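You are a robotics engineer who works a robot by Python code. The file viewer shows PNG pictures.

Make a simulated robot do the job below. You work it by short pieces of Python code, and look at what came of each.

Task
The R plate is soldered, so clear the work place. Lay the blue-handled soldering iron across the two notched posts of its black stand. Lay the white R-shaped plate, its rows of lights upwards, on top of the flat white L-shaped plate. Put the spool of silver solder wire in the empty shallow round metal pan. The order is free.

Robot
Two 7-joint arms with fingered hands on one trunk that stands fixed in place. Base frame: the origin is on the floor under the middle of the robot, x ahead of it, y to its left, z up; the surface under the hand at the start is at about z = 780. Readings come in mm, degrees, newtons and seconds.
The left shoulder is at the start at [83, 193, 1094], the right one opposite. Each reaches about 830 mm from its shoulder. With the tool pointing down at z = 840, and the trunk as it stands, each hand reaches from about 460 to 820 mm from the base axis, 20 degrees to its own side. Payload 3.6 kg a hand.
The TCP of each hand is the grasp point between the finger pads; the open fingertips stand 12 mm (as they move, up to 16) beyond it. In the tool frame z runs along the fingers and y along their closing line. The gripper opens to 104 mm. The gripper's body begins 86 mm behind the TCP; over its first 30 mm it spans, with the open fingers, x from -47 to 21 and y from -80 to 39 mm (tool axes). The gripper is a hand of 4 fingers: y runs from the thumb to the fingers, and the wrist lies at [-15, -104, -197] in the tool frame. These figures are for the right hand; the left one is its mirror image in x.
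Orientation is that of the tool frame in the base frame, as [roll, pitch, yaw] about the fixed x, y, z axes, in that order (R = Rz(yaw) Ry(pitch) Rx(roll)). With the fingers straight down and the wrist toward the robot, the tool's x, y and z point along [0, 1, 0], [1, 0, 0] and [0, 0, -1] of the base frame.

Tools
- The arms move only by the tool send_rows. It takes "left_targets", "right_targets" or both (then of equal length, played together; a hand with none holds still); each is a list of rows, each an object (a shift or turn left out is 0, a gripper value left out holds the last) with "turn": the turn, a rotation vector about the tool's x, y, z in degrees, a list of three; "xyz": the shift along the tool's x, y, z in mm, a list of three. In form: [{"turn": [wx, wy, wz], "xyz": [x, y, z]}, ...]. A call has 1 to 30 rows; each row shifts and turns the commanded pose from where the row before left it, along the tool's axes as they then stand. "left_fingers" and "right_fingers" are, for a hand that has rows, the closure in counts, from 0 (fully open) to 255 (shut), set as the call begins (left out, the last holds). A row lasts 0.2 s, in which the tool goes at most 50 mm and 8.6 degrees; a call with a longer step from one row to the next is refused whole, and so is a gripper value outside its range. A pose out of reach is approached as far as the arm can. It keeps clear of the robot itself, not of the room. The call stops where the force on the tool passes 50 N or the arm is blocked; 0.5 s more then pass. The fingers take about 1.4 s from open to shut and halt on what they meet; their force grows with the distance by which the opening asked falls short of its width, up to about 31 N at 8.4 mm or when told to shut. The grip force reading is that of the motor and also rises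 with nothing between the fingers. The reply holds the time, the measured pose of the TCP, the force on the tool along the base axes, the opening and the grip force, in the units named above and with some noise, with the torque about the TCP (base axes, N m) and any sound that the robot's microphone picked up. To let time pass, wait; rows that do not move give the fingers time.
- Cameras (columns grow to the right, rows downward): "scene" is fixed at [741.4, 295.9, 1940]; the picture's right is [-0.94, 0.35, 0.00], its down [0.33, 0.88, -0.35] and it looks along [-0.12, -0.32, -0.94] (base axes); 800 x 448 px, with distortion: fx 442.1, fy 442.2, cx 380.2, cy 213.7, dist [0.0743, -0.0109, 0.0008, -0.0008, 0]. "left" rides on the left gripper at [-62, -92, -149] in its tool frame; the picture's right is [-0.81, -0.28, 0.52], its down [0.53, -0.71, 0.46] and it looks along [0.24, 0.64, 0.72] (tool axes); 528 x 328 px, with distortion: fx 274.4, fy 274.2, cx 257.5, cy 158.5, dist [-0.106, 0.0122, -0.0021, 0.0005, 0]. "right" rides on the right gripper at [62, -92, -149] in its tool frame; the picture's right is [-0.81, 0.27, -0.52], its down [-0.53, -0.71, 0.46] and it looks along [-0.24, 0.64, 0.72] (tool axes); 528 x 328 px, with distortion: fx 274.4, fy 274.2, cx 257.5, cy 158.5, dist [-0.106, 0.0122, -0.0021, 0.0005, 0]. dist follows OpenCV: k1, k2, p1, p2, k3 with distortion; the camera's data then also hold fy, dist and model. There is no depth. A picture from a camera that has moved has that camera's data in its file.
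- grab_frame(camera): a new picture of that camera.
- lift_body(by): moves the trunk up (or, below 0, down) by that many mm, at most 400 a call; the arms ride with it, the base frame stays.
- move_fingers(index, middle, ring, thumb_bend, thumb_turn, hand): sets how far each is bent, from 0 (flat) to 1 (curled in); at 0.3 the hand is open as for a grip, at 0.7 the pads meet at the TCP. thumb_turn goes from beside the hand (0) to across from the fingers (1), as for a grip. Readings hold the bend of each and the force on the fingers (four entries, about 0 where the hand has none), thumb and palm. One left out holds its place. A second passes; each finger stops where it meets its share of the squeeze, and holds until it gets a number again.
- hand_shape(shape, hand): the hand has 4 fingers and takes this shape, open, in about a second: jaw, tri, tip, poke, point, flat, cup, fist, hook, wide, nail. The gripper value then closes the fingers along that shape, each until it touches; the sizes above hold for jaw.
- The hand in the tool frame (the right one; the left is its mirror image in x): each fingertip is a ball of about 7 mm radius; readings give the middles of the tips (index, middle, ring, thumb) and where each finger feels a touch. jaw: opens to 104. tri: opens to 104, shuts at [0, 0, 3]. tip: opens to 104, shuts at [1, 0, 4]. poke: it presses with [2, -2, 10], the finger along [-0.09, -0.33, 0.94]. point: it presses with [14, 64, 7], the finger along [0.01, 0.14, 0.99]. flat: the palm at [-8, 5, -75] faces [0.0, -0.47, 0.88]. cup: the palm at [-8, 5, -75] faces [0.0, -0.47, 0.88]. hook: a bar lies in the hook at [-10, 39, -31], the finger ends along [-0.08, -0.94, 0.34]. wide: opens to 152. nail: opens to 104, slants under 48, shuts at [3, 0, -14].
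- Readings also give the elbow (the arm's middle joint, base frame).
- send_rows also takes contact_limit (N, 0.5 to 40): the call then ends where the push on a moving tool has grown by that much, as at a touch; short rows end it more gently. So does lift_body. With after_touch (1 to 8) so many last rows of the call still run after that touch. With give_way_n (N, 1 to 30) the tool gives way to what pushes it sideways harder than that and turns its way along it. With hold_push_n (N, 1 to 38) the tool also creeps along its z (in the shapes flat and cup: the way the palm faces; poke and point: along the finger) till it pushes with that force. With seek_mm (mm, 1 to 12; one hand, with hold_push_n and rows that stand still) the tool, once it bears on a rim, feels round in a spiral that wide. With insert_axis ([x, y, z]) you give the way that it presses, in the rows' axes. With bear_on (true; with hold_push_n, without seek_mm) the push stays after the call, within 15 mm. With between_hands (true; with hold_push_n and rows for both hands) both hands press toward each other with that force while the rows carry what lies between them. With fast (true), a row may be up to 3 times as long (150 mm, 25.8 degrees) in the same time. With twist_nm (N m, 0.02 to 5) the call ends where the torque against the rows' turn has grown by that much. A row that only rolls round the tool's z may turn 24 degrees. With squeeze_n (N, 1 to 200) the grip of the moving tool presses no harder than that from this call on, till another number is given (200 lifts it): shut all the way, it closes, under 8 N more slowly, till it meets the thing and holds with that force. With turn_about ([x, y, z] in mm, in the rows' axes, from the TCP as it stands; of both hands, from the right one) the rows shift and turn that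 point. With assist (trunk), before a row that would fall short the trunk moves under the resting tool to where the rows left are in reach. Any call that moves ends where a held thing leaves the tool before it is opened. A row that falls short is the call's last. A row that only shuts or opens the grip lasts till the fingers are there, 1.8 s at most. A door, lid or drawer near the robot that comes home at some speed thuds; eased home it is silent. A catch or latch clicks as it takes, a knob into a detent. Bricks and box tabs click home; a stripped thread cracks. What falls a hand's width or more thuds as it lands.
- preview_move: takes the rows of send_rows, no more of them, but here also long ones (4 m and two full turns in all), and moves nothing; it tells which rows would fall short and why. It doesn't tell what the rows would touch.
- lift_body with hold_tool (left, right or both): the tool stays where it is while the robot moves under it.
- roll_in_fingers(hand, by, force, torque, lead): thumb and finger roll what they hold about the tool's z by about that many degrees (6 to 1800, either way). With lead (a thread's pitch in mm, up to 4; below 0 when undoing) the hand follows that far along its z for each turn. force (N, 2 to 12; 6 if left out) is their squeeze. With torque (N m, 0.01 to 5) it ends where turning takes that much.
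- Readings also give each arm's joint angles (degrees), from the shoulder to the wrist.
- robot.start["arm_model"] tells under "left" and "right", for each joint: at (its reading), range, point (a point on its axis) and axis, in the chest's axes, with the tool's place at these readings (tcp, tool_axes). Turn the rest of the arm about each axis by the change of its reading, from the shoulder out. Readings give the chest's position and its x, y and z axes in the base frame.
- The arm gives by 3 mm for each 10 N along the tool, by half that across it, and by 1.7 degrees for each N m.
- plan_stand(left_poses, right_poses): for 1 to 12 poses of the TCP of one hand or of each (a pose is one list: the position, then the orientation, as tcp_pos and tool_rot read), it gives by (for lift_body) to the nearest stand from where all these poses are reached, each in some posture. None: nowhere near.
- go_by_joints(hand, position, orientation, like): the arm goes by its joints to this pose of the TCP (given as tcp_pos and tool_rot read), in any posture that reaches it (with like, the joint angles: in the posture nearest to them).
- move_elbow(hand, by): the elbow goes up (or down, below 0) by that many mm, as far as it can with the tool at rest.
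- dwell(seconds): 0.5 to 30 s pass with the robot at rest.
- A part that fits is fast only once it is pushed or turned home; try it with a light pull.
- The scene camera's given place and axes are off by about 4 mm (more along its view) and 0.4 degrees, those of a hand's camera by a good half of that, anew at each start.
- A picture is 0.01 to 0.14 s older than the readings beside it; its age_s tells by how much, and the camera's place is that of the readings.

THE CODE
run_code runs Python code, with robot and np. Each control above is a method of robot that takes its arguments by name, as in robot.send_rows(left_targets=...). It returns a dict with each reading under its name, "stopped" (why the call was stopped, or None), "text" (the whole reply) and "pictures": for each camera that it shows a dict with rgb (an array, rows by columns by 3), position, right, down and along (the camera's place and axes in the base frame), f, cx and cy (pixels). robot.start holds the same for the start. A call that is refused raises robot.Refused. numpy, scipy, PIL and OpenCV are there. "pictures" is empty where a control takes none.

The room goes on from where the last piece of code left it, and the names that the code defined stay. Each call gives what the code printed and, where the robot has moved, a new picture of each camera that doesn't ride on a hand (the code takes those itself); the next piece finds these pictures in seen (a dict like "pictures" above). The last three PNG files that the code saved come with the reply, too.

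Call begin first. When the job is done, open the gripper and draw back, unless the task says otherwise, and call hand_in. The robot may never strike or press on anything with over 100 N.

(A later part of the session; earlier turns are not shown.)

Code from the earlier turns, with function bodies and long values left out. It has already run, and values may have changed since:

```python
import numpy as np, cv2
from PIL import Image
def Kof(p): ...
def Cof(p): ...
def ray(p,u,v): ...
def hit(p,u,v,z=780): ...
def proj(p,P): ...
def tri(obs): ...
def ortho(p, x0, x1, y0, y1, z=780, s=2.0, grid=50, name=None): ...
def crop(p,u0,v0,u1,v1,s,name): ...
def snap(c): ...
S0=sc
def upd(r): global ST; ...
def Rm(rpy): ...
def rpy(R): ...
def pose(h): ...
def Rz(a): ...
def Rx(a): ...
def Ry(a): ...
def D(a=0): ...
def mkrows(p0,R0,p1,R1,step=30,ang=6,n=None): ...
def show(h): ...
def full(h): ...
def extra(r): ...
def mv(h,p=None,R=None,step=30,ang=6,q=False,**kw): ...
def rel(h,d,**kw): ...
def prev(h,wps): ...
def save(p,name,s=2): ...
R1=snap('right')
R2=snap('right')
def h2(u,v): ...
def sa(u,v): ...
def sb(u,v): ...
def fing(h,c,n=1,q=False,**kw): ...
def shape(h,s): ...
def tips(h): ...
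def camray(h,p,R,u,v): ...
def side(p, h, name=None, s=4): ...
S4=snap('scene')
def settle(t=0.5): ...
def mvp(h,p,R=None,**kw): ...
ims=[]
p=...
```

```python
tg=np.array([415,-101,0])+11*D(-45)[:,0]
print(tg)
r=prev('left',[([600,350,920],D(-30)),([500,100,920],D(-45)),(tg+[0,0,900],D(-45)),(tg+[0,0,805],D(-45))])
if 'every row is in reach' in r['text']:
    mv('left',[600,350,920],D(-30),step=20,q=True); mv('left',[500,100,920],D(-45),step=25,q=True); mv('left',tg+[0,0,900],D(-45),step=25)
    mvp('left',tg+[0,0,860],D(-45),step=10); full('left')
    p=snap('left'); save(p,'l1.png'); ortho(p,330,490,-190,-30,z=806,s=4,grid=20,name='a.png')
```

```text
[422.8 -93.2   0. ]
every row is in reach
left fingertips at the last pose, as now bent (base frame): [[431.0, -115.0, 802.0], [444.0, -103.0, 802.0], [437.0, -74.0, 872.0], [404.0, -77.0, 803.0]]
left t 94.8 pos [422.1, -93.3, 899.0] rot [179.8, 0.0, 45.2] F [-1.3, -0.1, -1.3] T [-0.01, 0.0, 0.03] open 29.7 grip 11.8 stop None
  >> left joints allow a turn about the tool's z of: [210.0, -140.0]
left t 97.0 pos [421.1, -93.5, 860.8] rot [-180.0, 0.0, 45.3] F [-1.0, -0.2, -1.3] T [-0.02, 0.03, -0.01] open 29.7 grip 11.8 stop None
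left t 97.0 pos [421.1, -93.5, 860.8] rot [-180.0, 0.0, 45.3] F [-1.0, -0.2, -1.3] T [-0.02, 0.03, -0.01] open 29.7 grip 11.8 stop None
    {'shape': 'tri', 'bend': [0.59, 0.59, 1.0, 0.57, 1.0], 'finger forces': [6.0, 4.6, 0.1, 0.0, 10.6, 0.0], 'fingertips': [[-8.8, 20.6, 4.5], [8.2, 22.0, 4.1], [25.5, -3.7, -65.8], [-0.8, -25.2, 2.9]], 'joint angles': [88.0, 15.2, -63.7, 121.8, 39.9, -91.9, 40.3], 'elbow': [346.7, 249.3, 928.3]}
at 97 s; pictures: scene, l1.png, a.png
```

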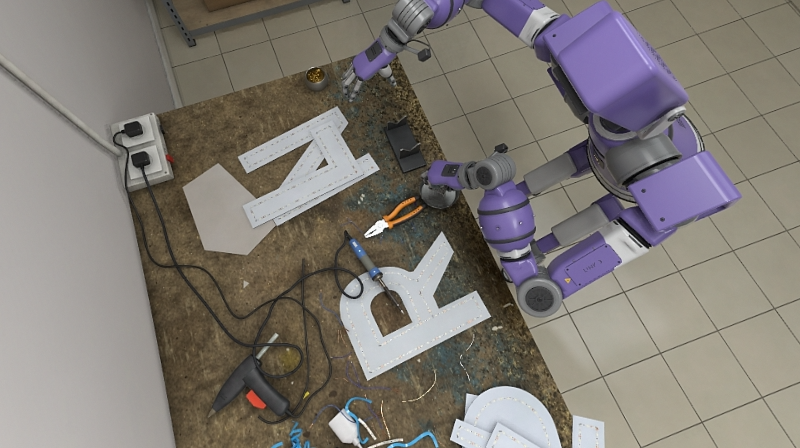

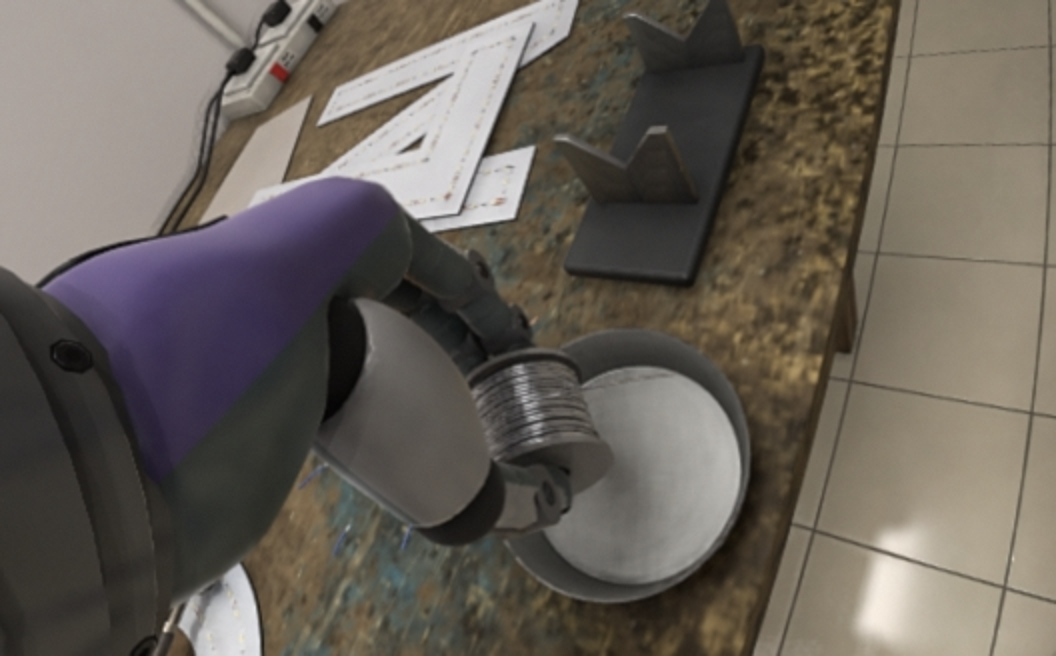

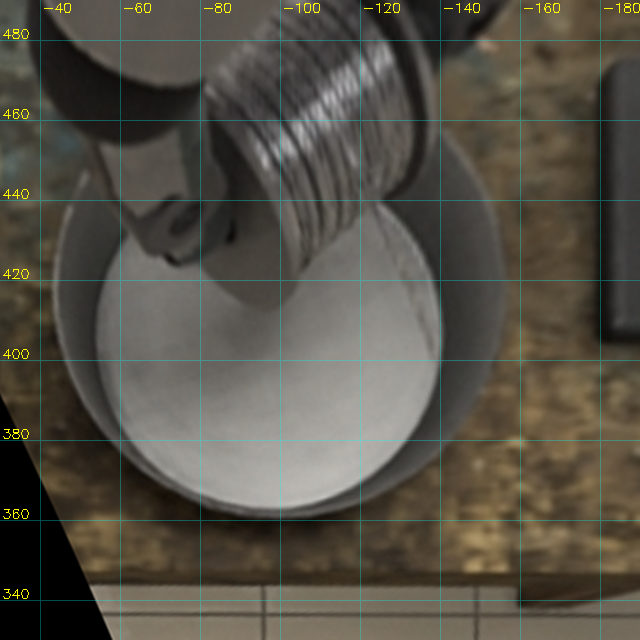

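```python
L7=p
mvp('left',[423,-93,822],D(-45),step=8,contact_limit=4)
mvp('left',[423,-93,806],D(-45),step=1.5,contact_limit=2); full('left')
save(snap('left'),'l1.png')
```

```text
left t 100.0 pos [423.5, -92.5, 821.8] rot [180.0, 0.0, 44.8] F [-0.7, -0.8, -0.6] T [0.01, -0.01, 0.0] open 29.7 grip 12.1 stop None
STOP stopped in row 8 (left hand): the force on the tool changed by as much as was asked; the commanded pose now lies on the row's line, as far along as the tool got
  >> left joints allow a turn about the tool's z of: [210.0, -120.0] | stopped in row 8 (left hand): the force on the tool changed by as much as was asked; the commanded pose now lies on the row's line, as far along as the tool got
left t 103.1 pos [423.8, -92.4, 814.1] rot [180.0, 0.0, 44.8] F [-0.2, 0.4, -0.7] T [0.02, 0.01, 0.0] open 30.2 grip 12.3 stop None
left t 103.1 pos [423.8, -92.4, 814.1] rot [180.0, 0.0, 44.8] F [-0.2, 0.4, -0.7] T [0.02, 0.01, 0.0] open 30.2 grip 12.3 stop None
    {'shape': 'tri', 'bend': [0.59, 0.59, 1.0, 0.57, 1.0], 'finger forces': [6.8, 4.3, 0.0, 0.0, 11.4, 0.0], 'fingertips': [[-7.9, 20.0, 4.4], [8.2, 22.0, 4.1], [25.5, -3.7, -65.8], [0.2, -24.6, 3.3]], 'joint angles': [83.1, 17.3, -67.0, 119.6, 34.9, -85.5, 38.0], 'elbow': [325.5, 260.6, 905.4]}
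at 103 s; pictures: scene, l1.png
```

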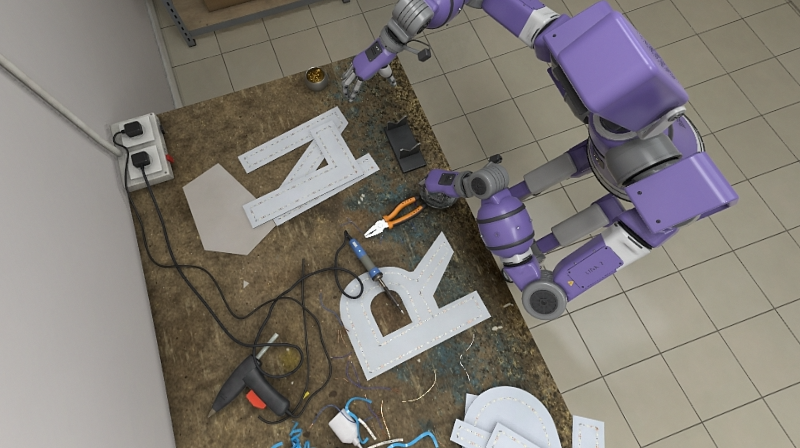

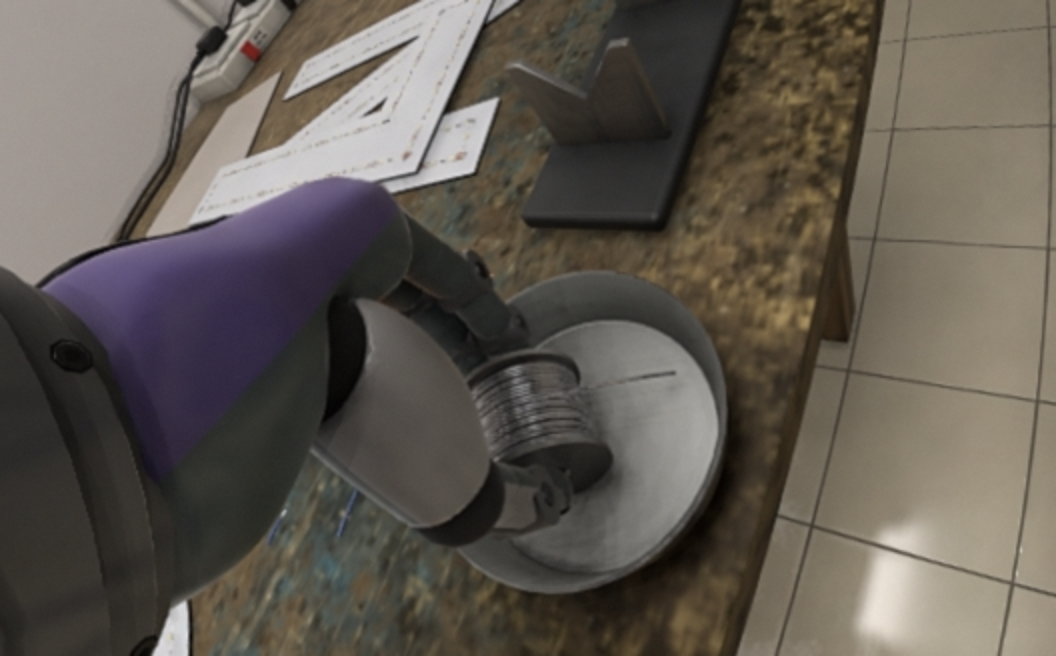

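```python
rel('left',[0,0,-1.2],step=0.6); settle(); show('left')
fing('left',160,n=2); fing('left',125,n=3)
save(snap('left'),'l1.png')
mvp('left',pose('left')[0]+[0,0,70],step=6); settle(2)
p=snap('left'); save(p,'l2.png')
```

```text
left t 103.7 pos [423.8, -92.5, 814.2] rot [179.9, 0.0, 44.8] F [-0.2, 0.7, -1.3] T [-0.04, -0.01, 0.01] open 30.2 grip 11.8 stop None
  >> left joints allow a turn about the tool's z of: [210.0, -120.0]
left t 104.2 pos [423.8, -92.5, 814.2] rot [179.9, 0.0, 44.8] F [0.8, 0.9, -0.1] T [-0.01, 0.01, 0.0] open 30.2 grip 12.1 stop None
left t 105.7 pos [424.5, -93.0, 812.3] rot [180.0, 0.0, 44.8] F [0.8, -0.2, 0.7] T [0.01, -0.02, -0.02] open 38.1 grip 0.0 stop None
    {'shape': 'tri', 'bend': [0.55, 0.55, 0.96, 0.55, 1.0], 'finger forces': [0.1, 0.0, 0.1, 0.0, 0.1, 0.0], 'fingertips': [[-8.4, 26.9, 3.9], [7.8, 26.3, 4.1], [25.0, -7.5, -56.0], [-0.1, -27.9, 3.1]], 'joint angles': [83.0, 17.3, -67.1, 119.5, 34.8, -85.4, 38.0], 'elbow': [322.2, 259.0, 903.8]}
  >> left joints allow a turn about the tool's z of: [210.0, -120.0]
left t 106.9 pos [424.5, -93.1, 812.4] rot [180.0, 0.0, 44.8] F [-0.2, 0.5, -0.5] T [0.03, 0.01, 0.01] open 52.0 grip 0.1 stop None
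    {'shape': 'tri', 'bend': [0.49, 0.49, 0.95, 0.51, 1.0], 'finger forces': [0.0, 0.0, 0.0, 0.1, 0.1, 0.1], 'fingertips': [[-9.2, 33.5, 3.7], [8.3, 34.4, 4.5], [24.6, -7.2, -54.9], [-0.6, -33.7, 3.2]], 'joint angles': [83.0, 17.3, -67.1, 119.6, 34.8, -85.4, 38.0], 'elbow': [322.2, 259.0, 903.8]}
  >> left joints allow a turn about the tool's z of: [210.0, -120.0]
left t 110.7 pos [423.2, -94.0, 882.7] rot [180.0, 0.0, 44.8] F [0.8, 0.2, 0.6] T [0.02, -0.05, 0.03] open 52.0 grip 0.1 stop None
at 113 s; pictures: scene, l1.png, l2.png
```

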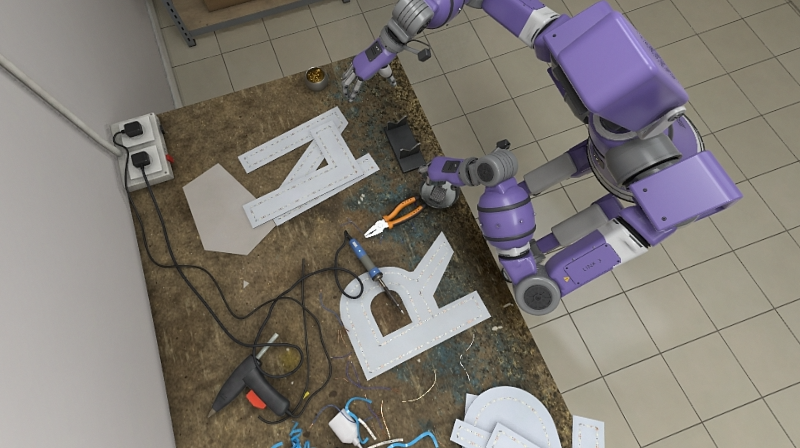

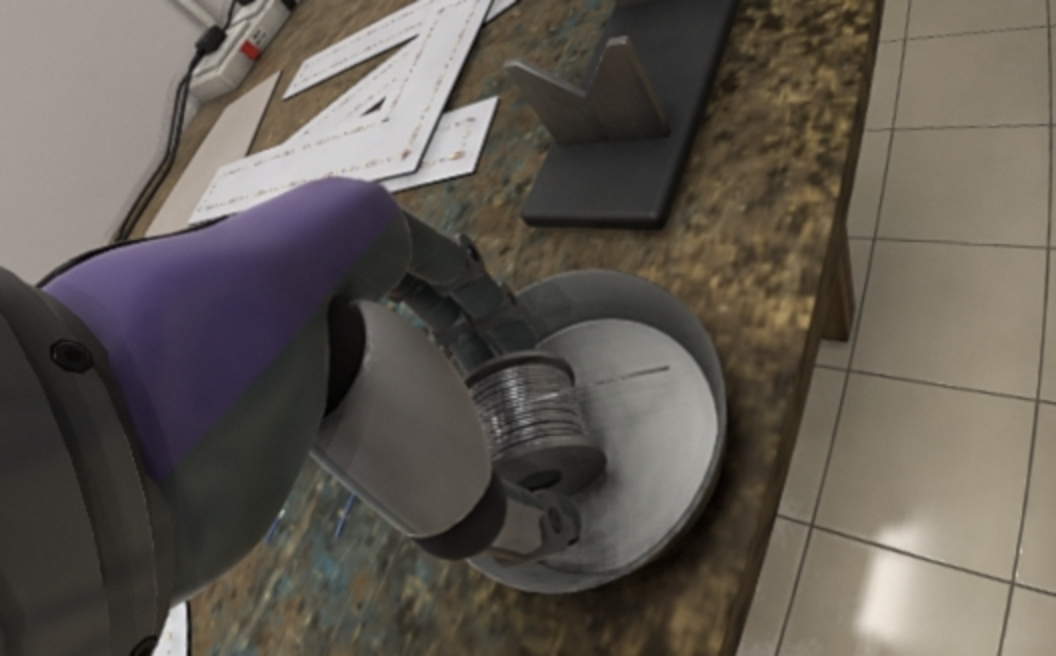

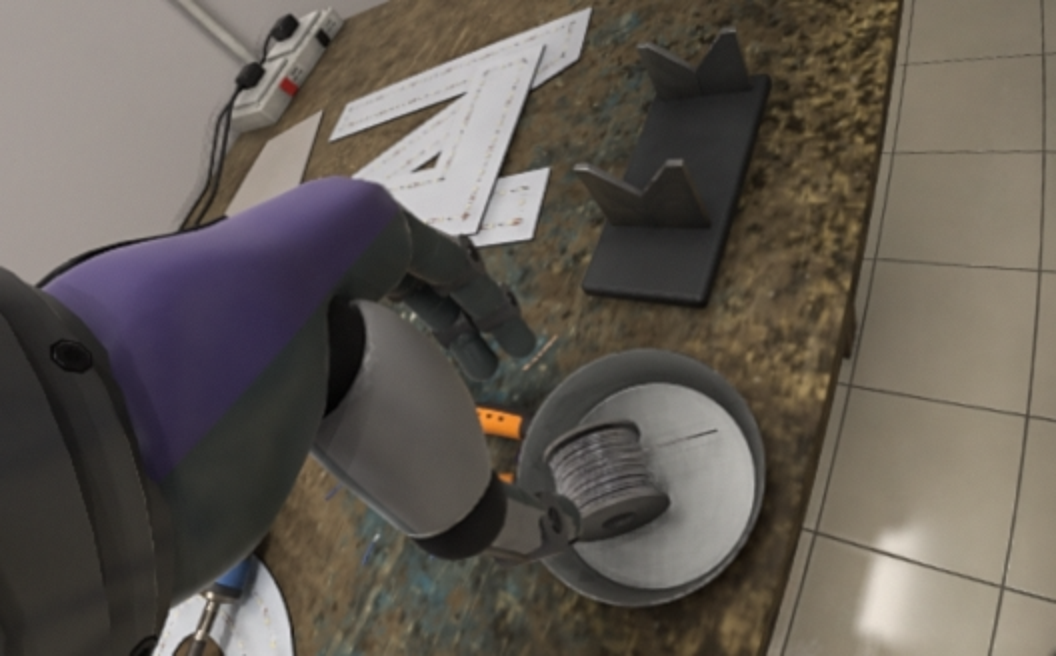

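```python
L8=p
for n,a,b,c,d in [('A far',(127,256),(170,210),(560,138),(580,167)),('A near',(37,344),(62,270),(657,129),(673,162)),('A notch',(92,322),(122,268),(625,166),(641,192)),
  ('B far',(324,384),(328,371),(630,16),(645,46)),('B notch',(290,445),(280,425),(685,39),(696,66))]:
    print(n,tri([(R1,*h2(*a)),(R2,*h2(*b)),(L7,*h2(*c)),(L8,*h2(*d))]))
mv('left',[480,100,950],D(-45),q=True); mv('left',[600,330,930],D(-55))
shape('right','jaw'); fing('right',100)
prev('right',[([671,25,880],D(14)),([671,25,796],D(14)),([671,25,900],D(14)),([450,-285,900],D(0)),([450,-285,830],D(0))])
mv('right',[640,-40,940],D(10),q=True); mvp('right',[671,25,870],D(14))
R3=snap('right'); L9=snap('left'); save(R3,'r1.png'); save(L9,'l1.png')
a=ortho(R3,600,780,-110,200,z=796,s=4,grid=20); b=ortho(S4,600,780,-110,200,z=796,s=4,grid=20)
Image.fromarray(np.vstack([a,b])).save('a.png')
```

```text
A far (array([ 476.8, -234.4,  844.2]), [0.6, 0.4, 0.4, 1.1])
A near (array([ 425.3, -234.7,  844.3]), [1.0, 0.6, 0.5, 1.2])
A notch (array([ 451.6, -235.3,  820.8]), [1.4, 0.4, 0.4, 1.4])
B far (array([ 476.5, -334.5,  835.1]), [1.2, 1.4, 0.1, 2.4])
B notch (array([ 451.2, -335.7,  812.9]), [1.2, 1.5, 0.7, 2.0])
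left t 117.0 pos [598.7, 331.5, 930.9] rot [-180.0, 0.1, 35.3] F [0.1, -0.3, 0.5] T [0.03, 0.01, -0.02] open 51.7 grip 0.0 stop None
  >> left joints allow a turn about the tool's z of: [40.0, -200.0]
right t 117.9 pos [519.3, -352.6, 982.7] rot [-179.9, 0.2, 90.0] F [-0.5, 0.5, 0.0] T [-0.04, 0.03, 0.02] open 99.7 grip 0.0 stop None
    {'shape': 'jaw', 'bend': [0.3, 0.3, 0.3, 0.33, 0.97], 'finger forces': [0.0, 0.0, 0.0, 0.0, 0.0, 0.1], 'fingertips': [[5.9, 58.0, 3.1], [-11.0, 59.2, 4.0], [-27.0, 59.0, 0.3], [0.0, -59.5, 2.3]], 'joint angles': [97.5, 76.2, -43.9, 112.0, 72.4, -80.6, 31.5], 'elbow': [174.8, -492.0, 1070.1]}
right t 119.4 pos [519.3, -352.6, 982.7] rot [-179.9, 0.2, 90.0] F [-0.7, 0.1, 0.0] T [0.02, 0.0, -0.01] open 63.2 grip 0.0 stop None
    {'shape': 'jaw', 'bend': [0.46, 0.46, 0.45, 0.45, 1.0], 'finger forces': [0.0, 0.0, 0.1, 0.0, 0.0, 0.1], 'fingertips': [[5.8, 37.9, 4.3], [-11.2, 39.0, 3.7], [-27.6, 39.2, 0.8], [-0.3, -38.7, 3.1]], 'joint angles': [97.5, 76.2, -43.9, 112.0, 72.4, -80.6, 31.5], 'elbow': [174.8, -492.0, 1070.1]}
  >> right joints allow a turn about the tool's z of: [160.0, -150.0]
every row is in reach
right fingertips at the last pose, as now bent (base frame): [[488.0, -278.0, 826.0], [488.0, -295.0, 826.0], [490.0, -311.0, 830.0], [411.0, -284.0, 827.0]]
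right t 124.4 pos [670.4, 26.8, 868.9] rot [180.0, 0.1, 104.1] F [1.2, 0.2, -0.6] T [0.0, 0.0, 0.0] open 64.2 grip 0.0 stop None
at 124 s; pictures: scene, r1.png, l1.png, a.png
```

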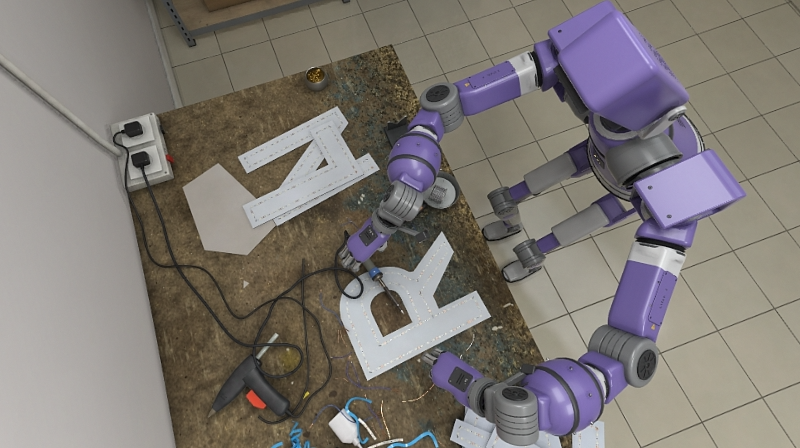

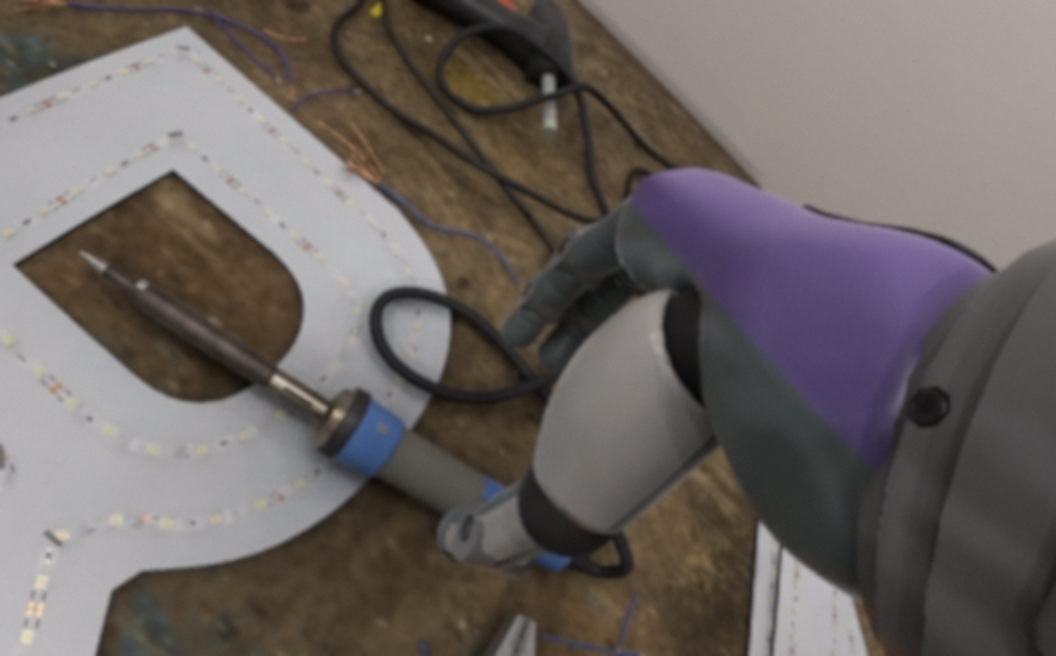

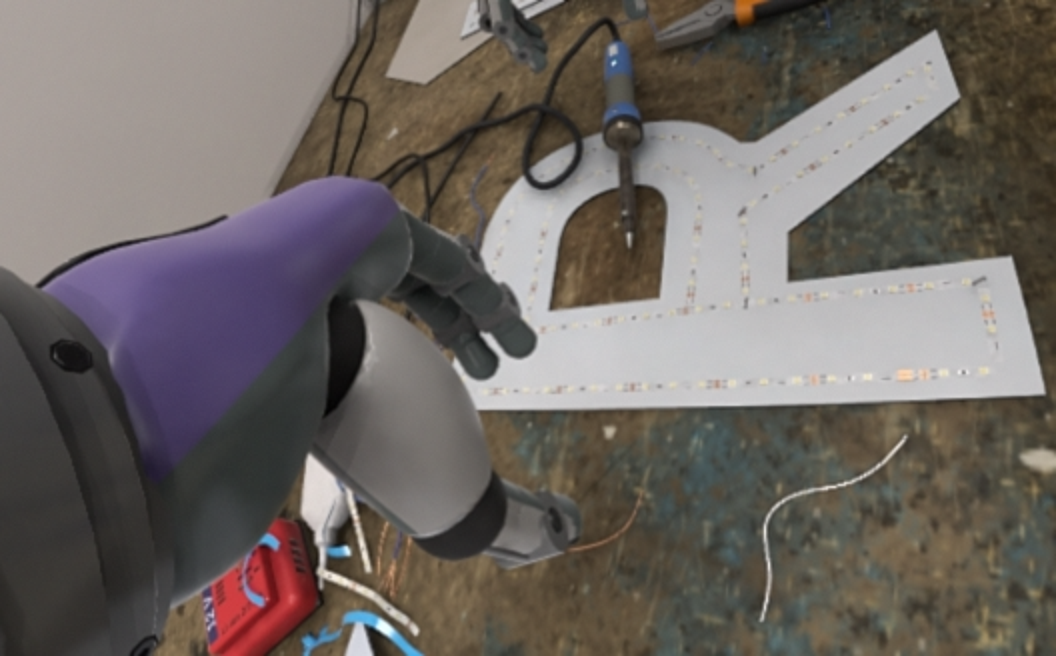

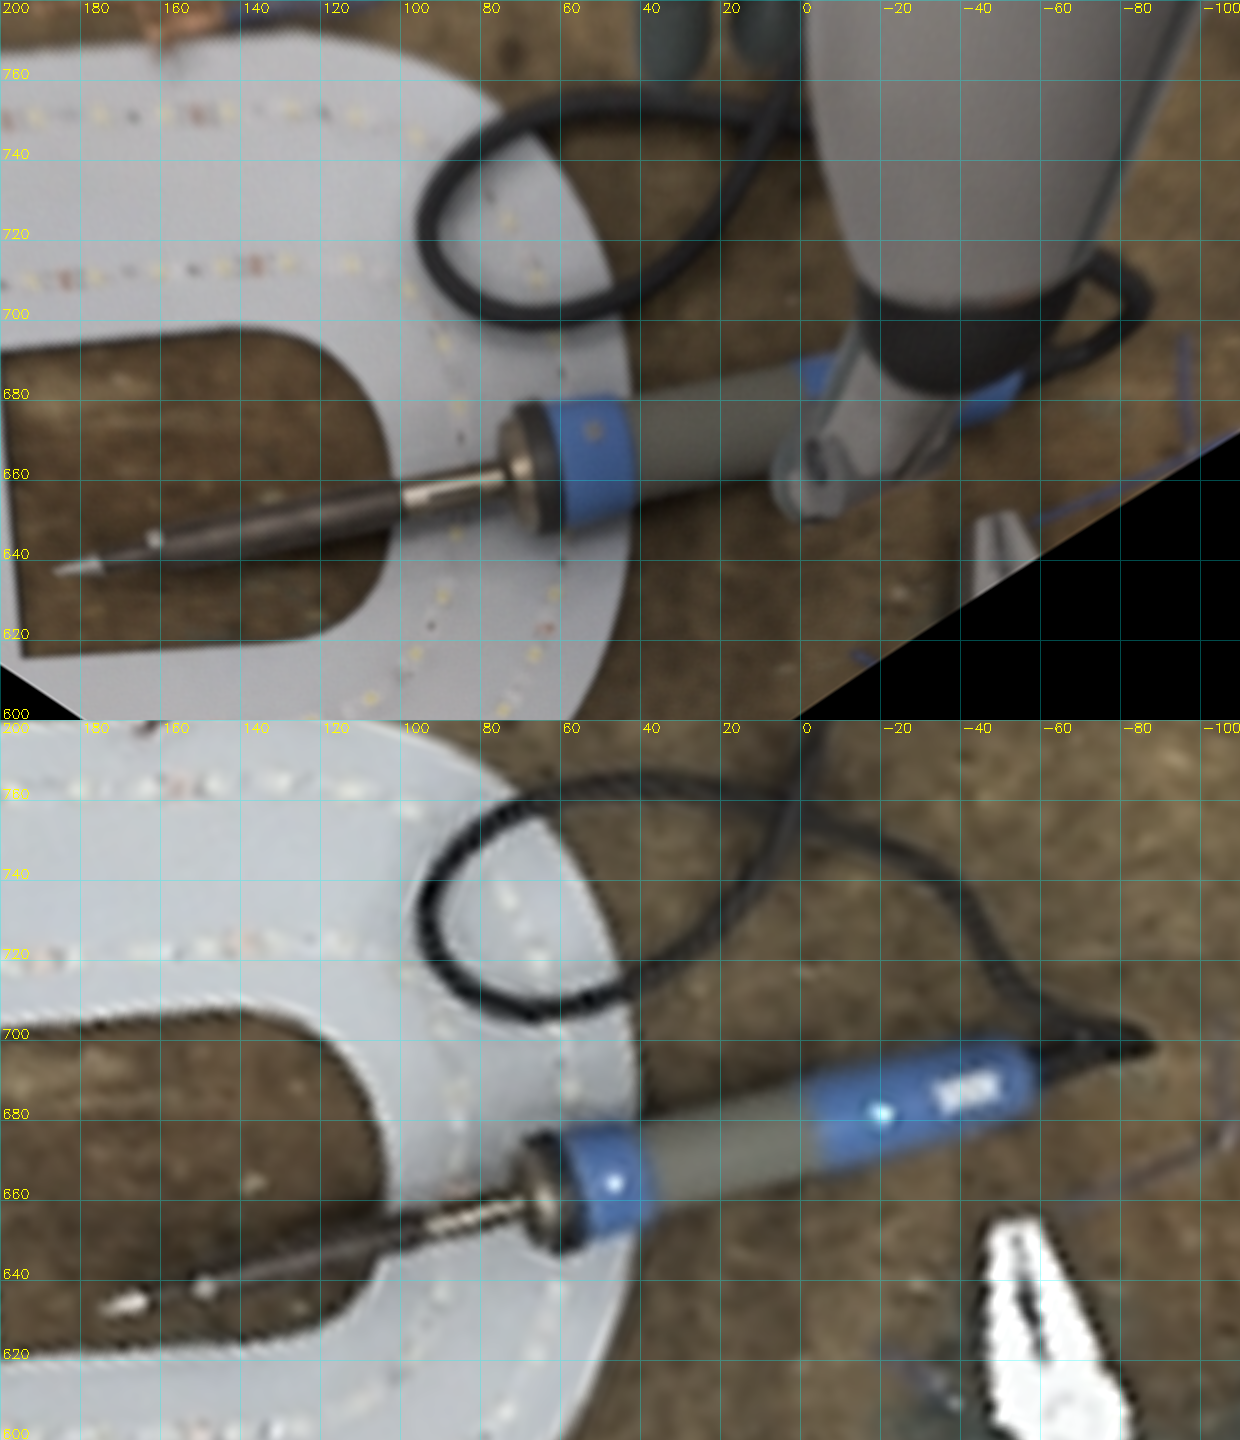

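```python
fing('right',147,q=True)
mvp('right',[672,21,825],D(13.5),step=8)
mvp('right',[672,21,797],D(13.5),step=3,contact_limit=4); full('right')
R4=snap('right'); save(R4,'r1.png'); crop(snap('left'),230,0,400,130,6,'l1.png')
```

```text
right t 128.1 pos [673.8, 18.1, 824.9] rot [179.9, 0.2, 103.7] F [-0.4, -0.3, -0.5] T [0.0, -0.01, -0.06] open 44.2 grip 0.0 stop None
right t 131.4 pos [671.8, 21.9, 797.6] rot [180.0, 0.3, 103.2] F [0.1, -0.2, 0.4] T [0.03, -0.02, -0.03] open 44.2 grip 0.1 stop None
right t 131.4 pos [671.8, 21.9, 797.6] rot [180.0, 0.3, 103.2] F [0.1, -0.2, 0.4] T [0.03, -0.02, -0.03] open 44.2 grip 0.1 stop None
    {'shape': 'jaw', 'bend': [0.53, 0.53, 0.53, 0.53, 1.0], 'finger forces': [0.0, 0.0, 0.0, 0.1, 0.1, 0.0], 'fingertips': [[6.1, 28.8, 4.0], [-11.1, 30.0, 4.0], [-27.4, 30.6, 0.1], [-0.3, -29.6, 2.6]], 'joint angles': [99.4, 10.8, -68.1, 68.1, 38.0, -67.3, 41.6], 'elbow': [372.1, -225.0, 978.0]}
at 131 s; pictures: scene, r1.png, l1.png
```

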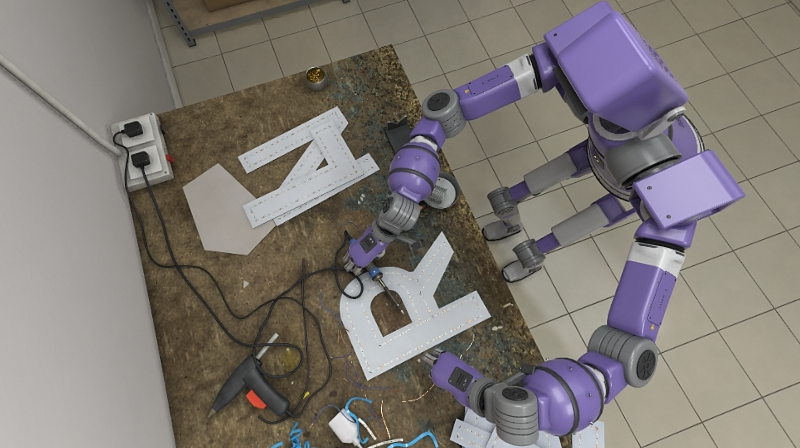

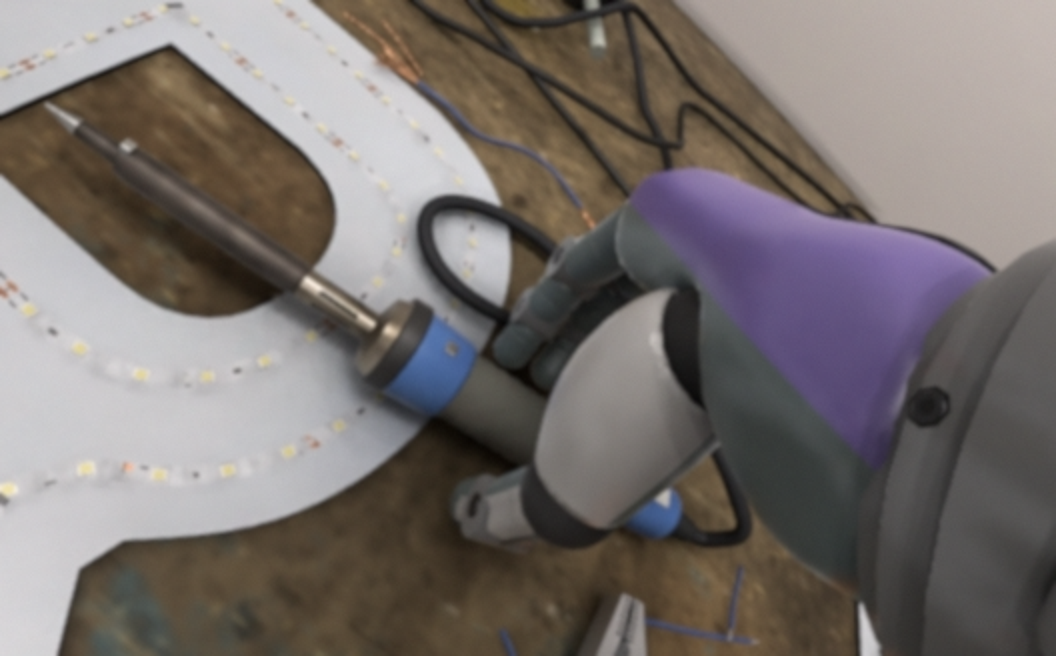

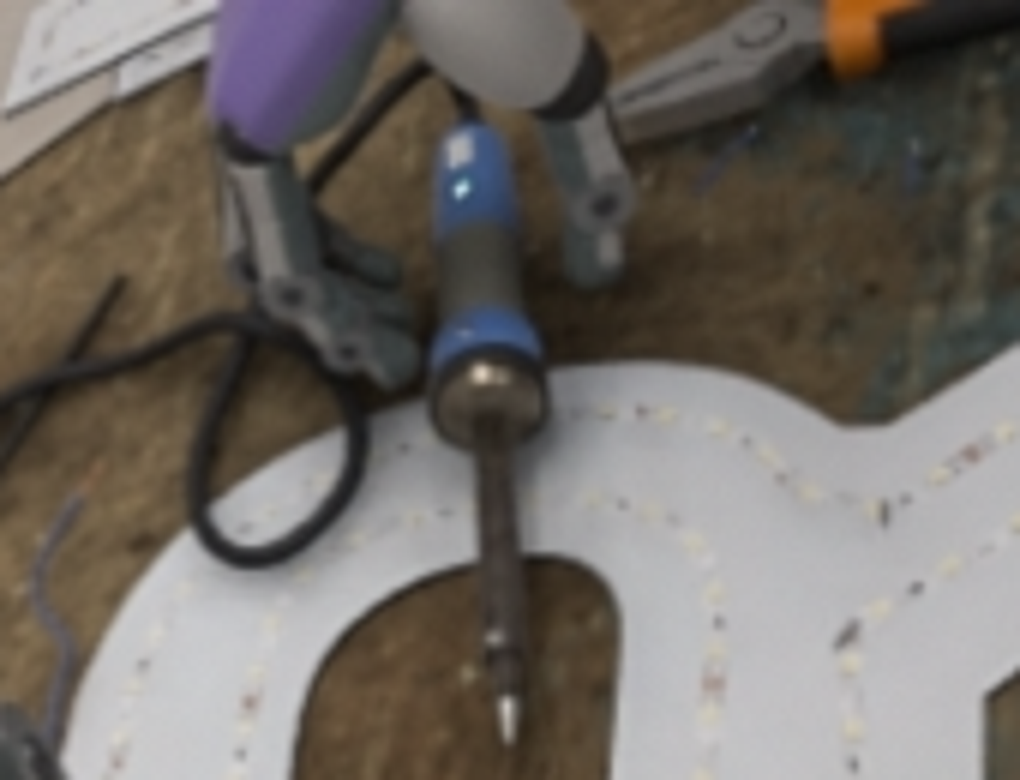

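```python
fing('right',255,n=3,squeeze_n=20)
R5=snap('right'); save(R5,'r1.png')
mvp('right',pose('right')[0]+[0,0,45],step=6); settle(1); full('right')
R6=snap('right'); save(R6,'r2.png'); save(snap('left'),'l1.png')
```

```text
right t 133.3 pos [671.8, 21.8, 797.3] rot [180.0, 0.3, 103.2] F [0.2, -0.1, -0.4] T [-0.02, 0.03, 0.0] open 19.2 grip 20.1 stop None
    {'shape': 'jaw', 'bend': [0.65, 0.65, 0.67, 0.6, 1.0], 'finger forces': [9.0, 4.1, 2.0, 0.1, 14.7, 0.0], 'fingertips': [[6.4, 14.0, 3.3], [-11.1, 12.5, 4.4], [-27.5, 11.7, 0.0], [-0.6, -19.4, 1.9]], 'joint angles': [99.4, 10.8, -68.1, 68.1, 38.0, -67.3, 41.6], 'elbow': [372.1, -225.0, 978.0]}
  >> right joints allow a turn about the tool's z of: [60.0, -60.0]
right t 136.4 pos [672.9, 22.3, 842.4] rot [180.0, 0.3, 103.2] F [-0.1, -0.1, -0.9] T [0.03, 0.01, 0.03] open 16.3 grip 20.2 stop None
right t 137.4 pos [672.9, 22.2, 842.3] rot [-179.9, 0.3, 103.2] F [-0.1, 0.0, -1.3] T [0.01, -0.02, 0.03] open 16.0 grip 20.5 stop None
    {'shape': 'jaw', 'bend': [0.66, 0.66, 0.68, 0.61, 1.0], 'finger forces': [10.1, 5.0, 3.7, 0.0, 18.0, 0.0], 'fingertips': [[5.1, 13.3, 3.4], [-10.9, 13.4, 3.9], [-28.4, 11.0, 0.0], [0.5, -19.0, 3.3]], 'joint angles': [102.8, 10.9, -65.7, 70.1, 40.3, -72.3, 40.5], 'elbow': [379.0, -224.0, 997.2]}
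at 137 s; pictures: scene, r1.png, r2.png, l1.png
```

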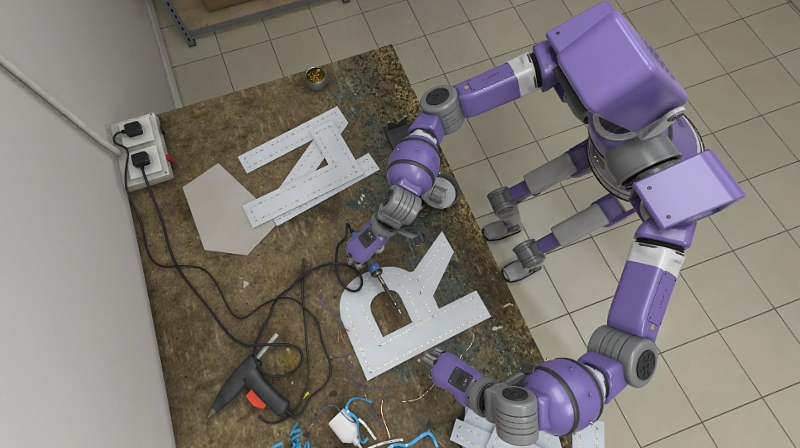

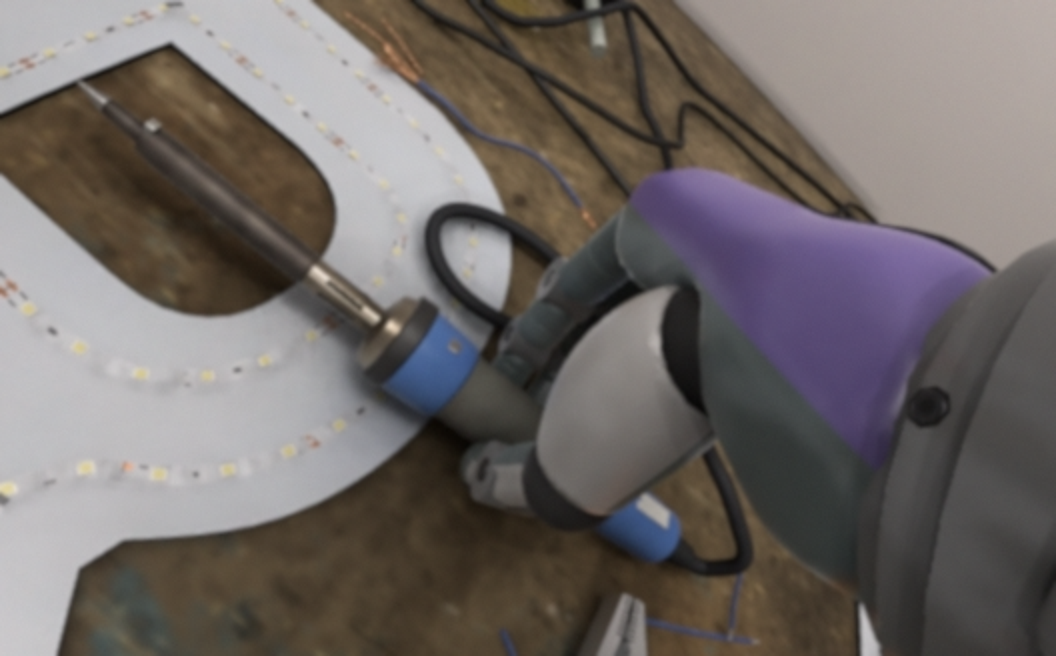

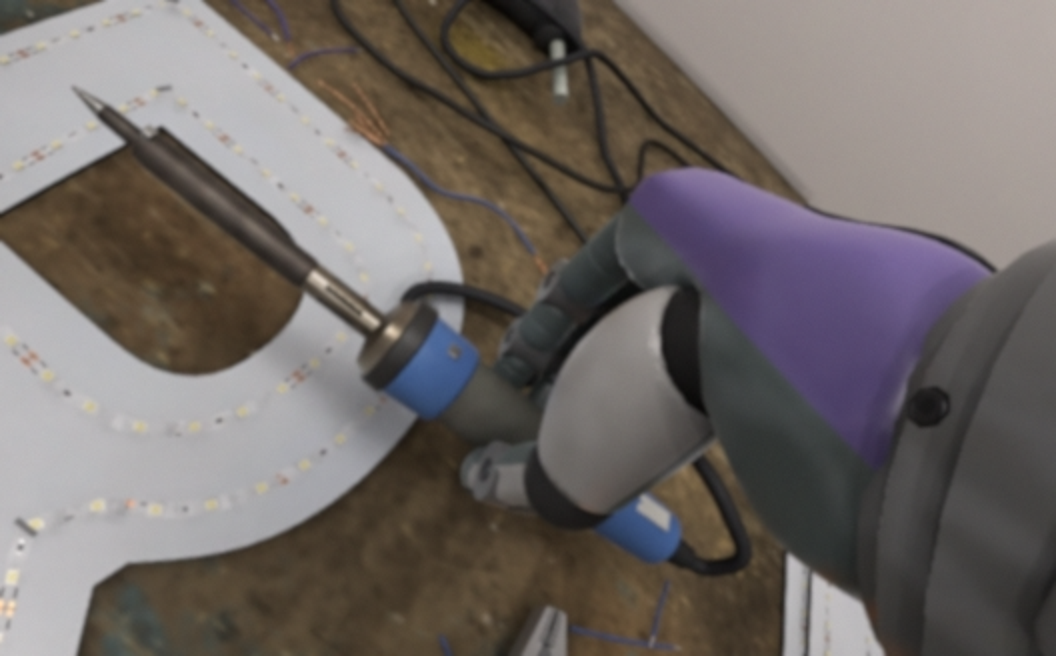

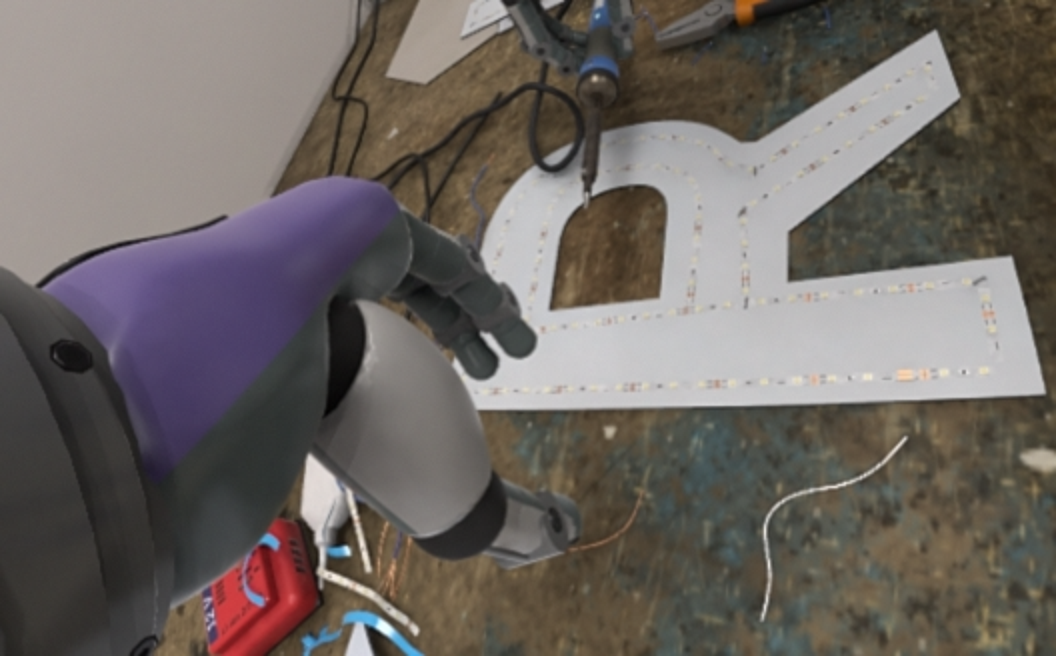

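```python
L10=snap('left')
print('tip',tri([(R6,*h2(72,87)),(L10,*h2(586,209))]))
ims=[]
for P,a in [([660,0,890],12),([610,-70,890],10),([560,-140,890],7)]:
    mvp('right',P,D(a),step=15,ang=3,contact_limit=6); s=snap('scene'); ims.append(ortho(s,350,1150,-500,300,s=0.8,grid=100))
Image.fromarray(np.hstack(ims)).save('a.png'); save(snap('right'),'r1.png')
```

```text
tip (array([644.3, 180.6, 855.2]), [1.0, 1.0])
right t 141.0 pos [659.5, -1.0, 890.2] rot [-179.9, -0.4, 102.2] F [-0.5, -0.1, -1.3] T [0.01, 0.04, 0.04] open 15.9 grip 20.1 stop None
right t 145.8 pos [610.7, -69.8, 889.6] rot [-179.7, 0.0, 99.8] F [-0.4, 0.2, -0.7] T [-0.02, -0.01, 0.03] open 15.9 grip 20.2 stop None
right t 150.8 pos [558.6, -141.5, 887.9] rot [179.8, 0.2, 97.1] F [-0.5, 0.4, -0.5] T [0.01, 0.04, 0.02] open 15.8 grip 20.3 stop None
at 151 s; pictures: scene, a.png, r1.png
```

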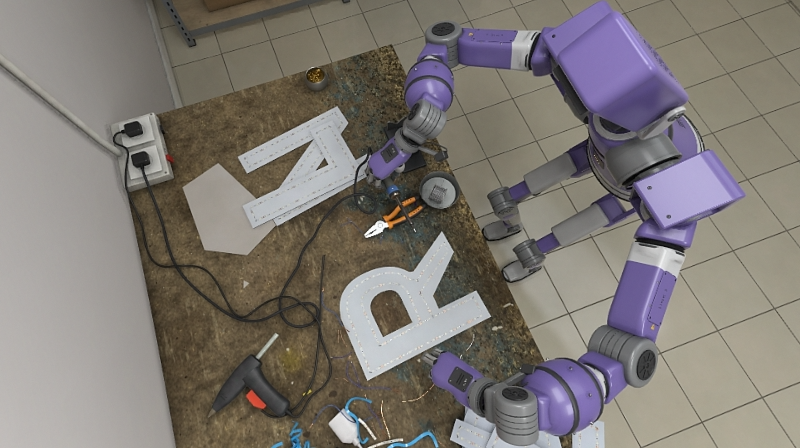

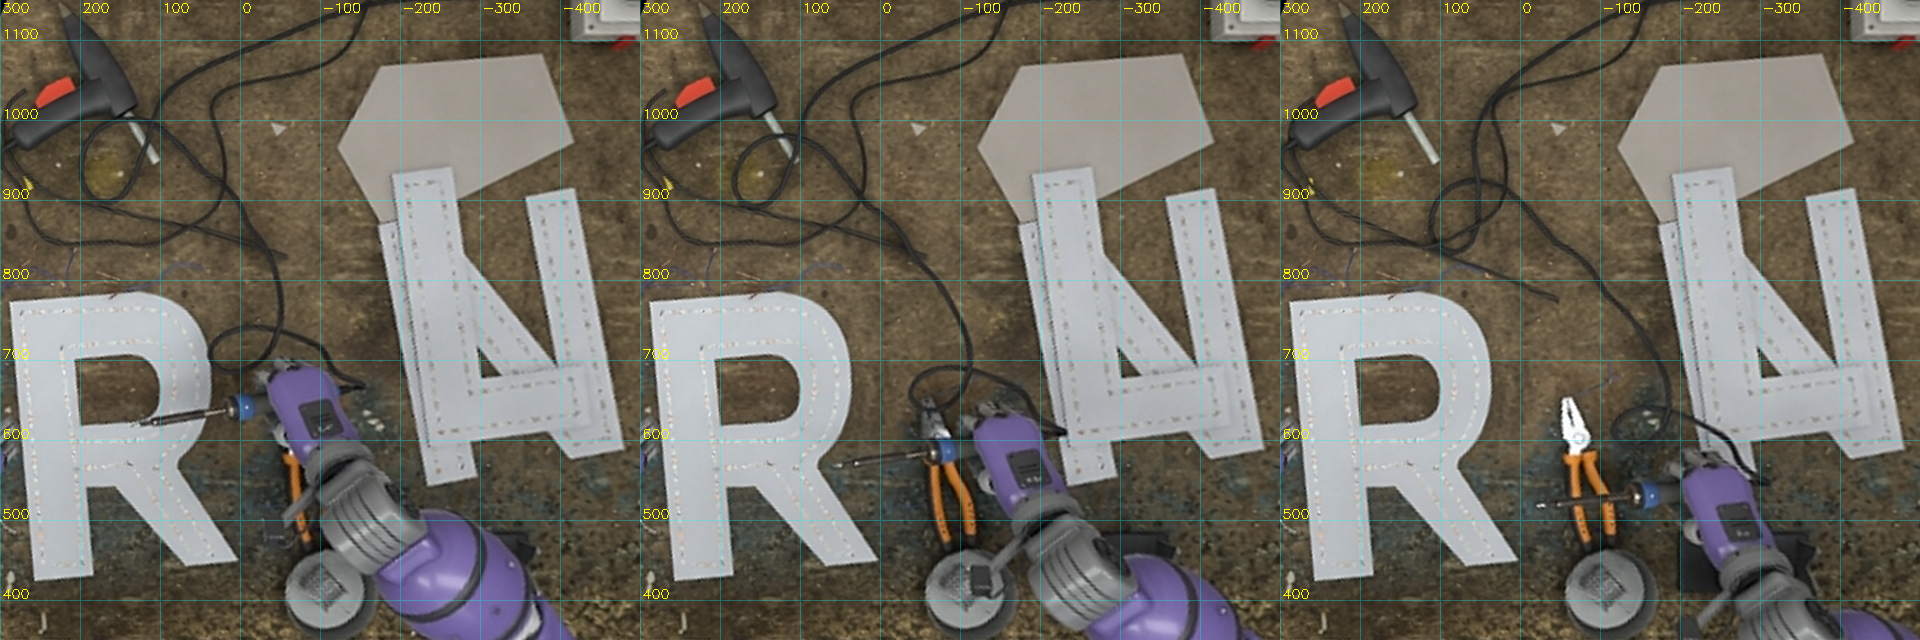

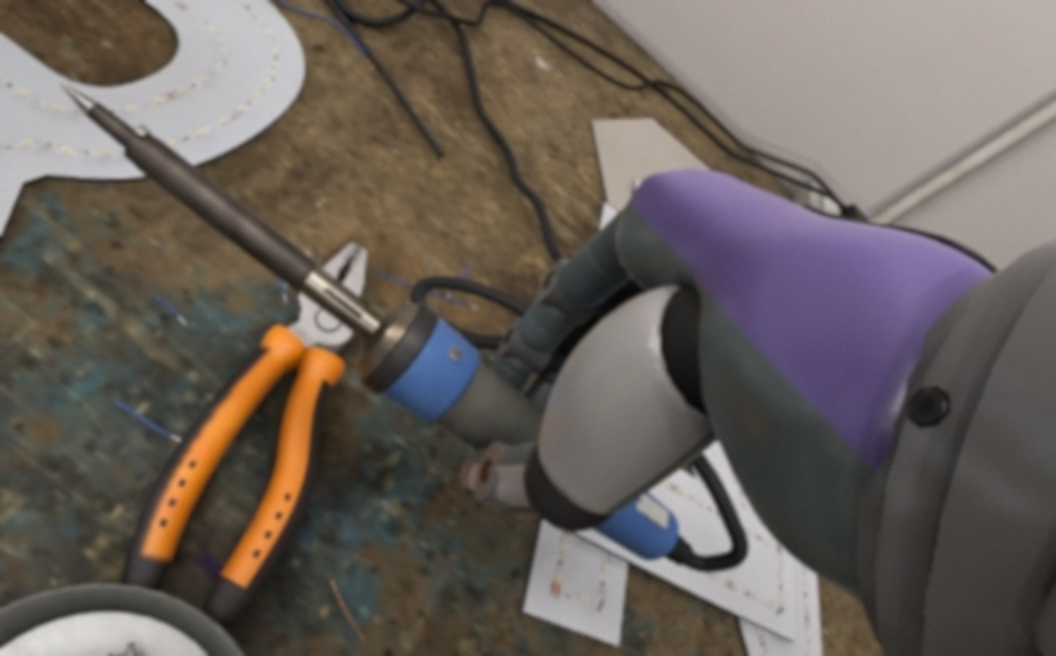

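```python
S5=snap('scene')
a=ortho(S0,700,1120,-200,340,s=2,grid=50); b=ortho(S5,700,1120,-200,340,s=2,grid=50)
Image.fromarray(np.vstack([a,b])).save('a.png')
r=prev('left',[([700,270,930],D(-15))])
if 'every row is in reach' in r['text']:
    mv('left',[700,270,930],D(-15)); p=snap('left'); save(p,'l1.png'); ortho(p,700,1120,-200,340,s=2.5,grid=50,name='b.png')
```

```text
every row is in reach
left fingertips at the last pose, as now bent (base frame): [[730.0, 253.0, 926.0], [735.0, 269.0, 926.0], [700.0, 296.0, 985.0], [668.0, 279.0, 927.0]]
left t 152.7 pos [699.5, 269.5, 928.6] rot [179.9, -0.1, 74.8] F [0.3, 0.0, -0.2] T [-0.02, 0.0, 0.0] open 51.7 grip 0.1 stop None
  >> left joints allow a turn about the tool's z of: [40.0, -100.0]
at 153 s; pictures: scene, a.png, l1.png, b.png
```

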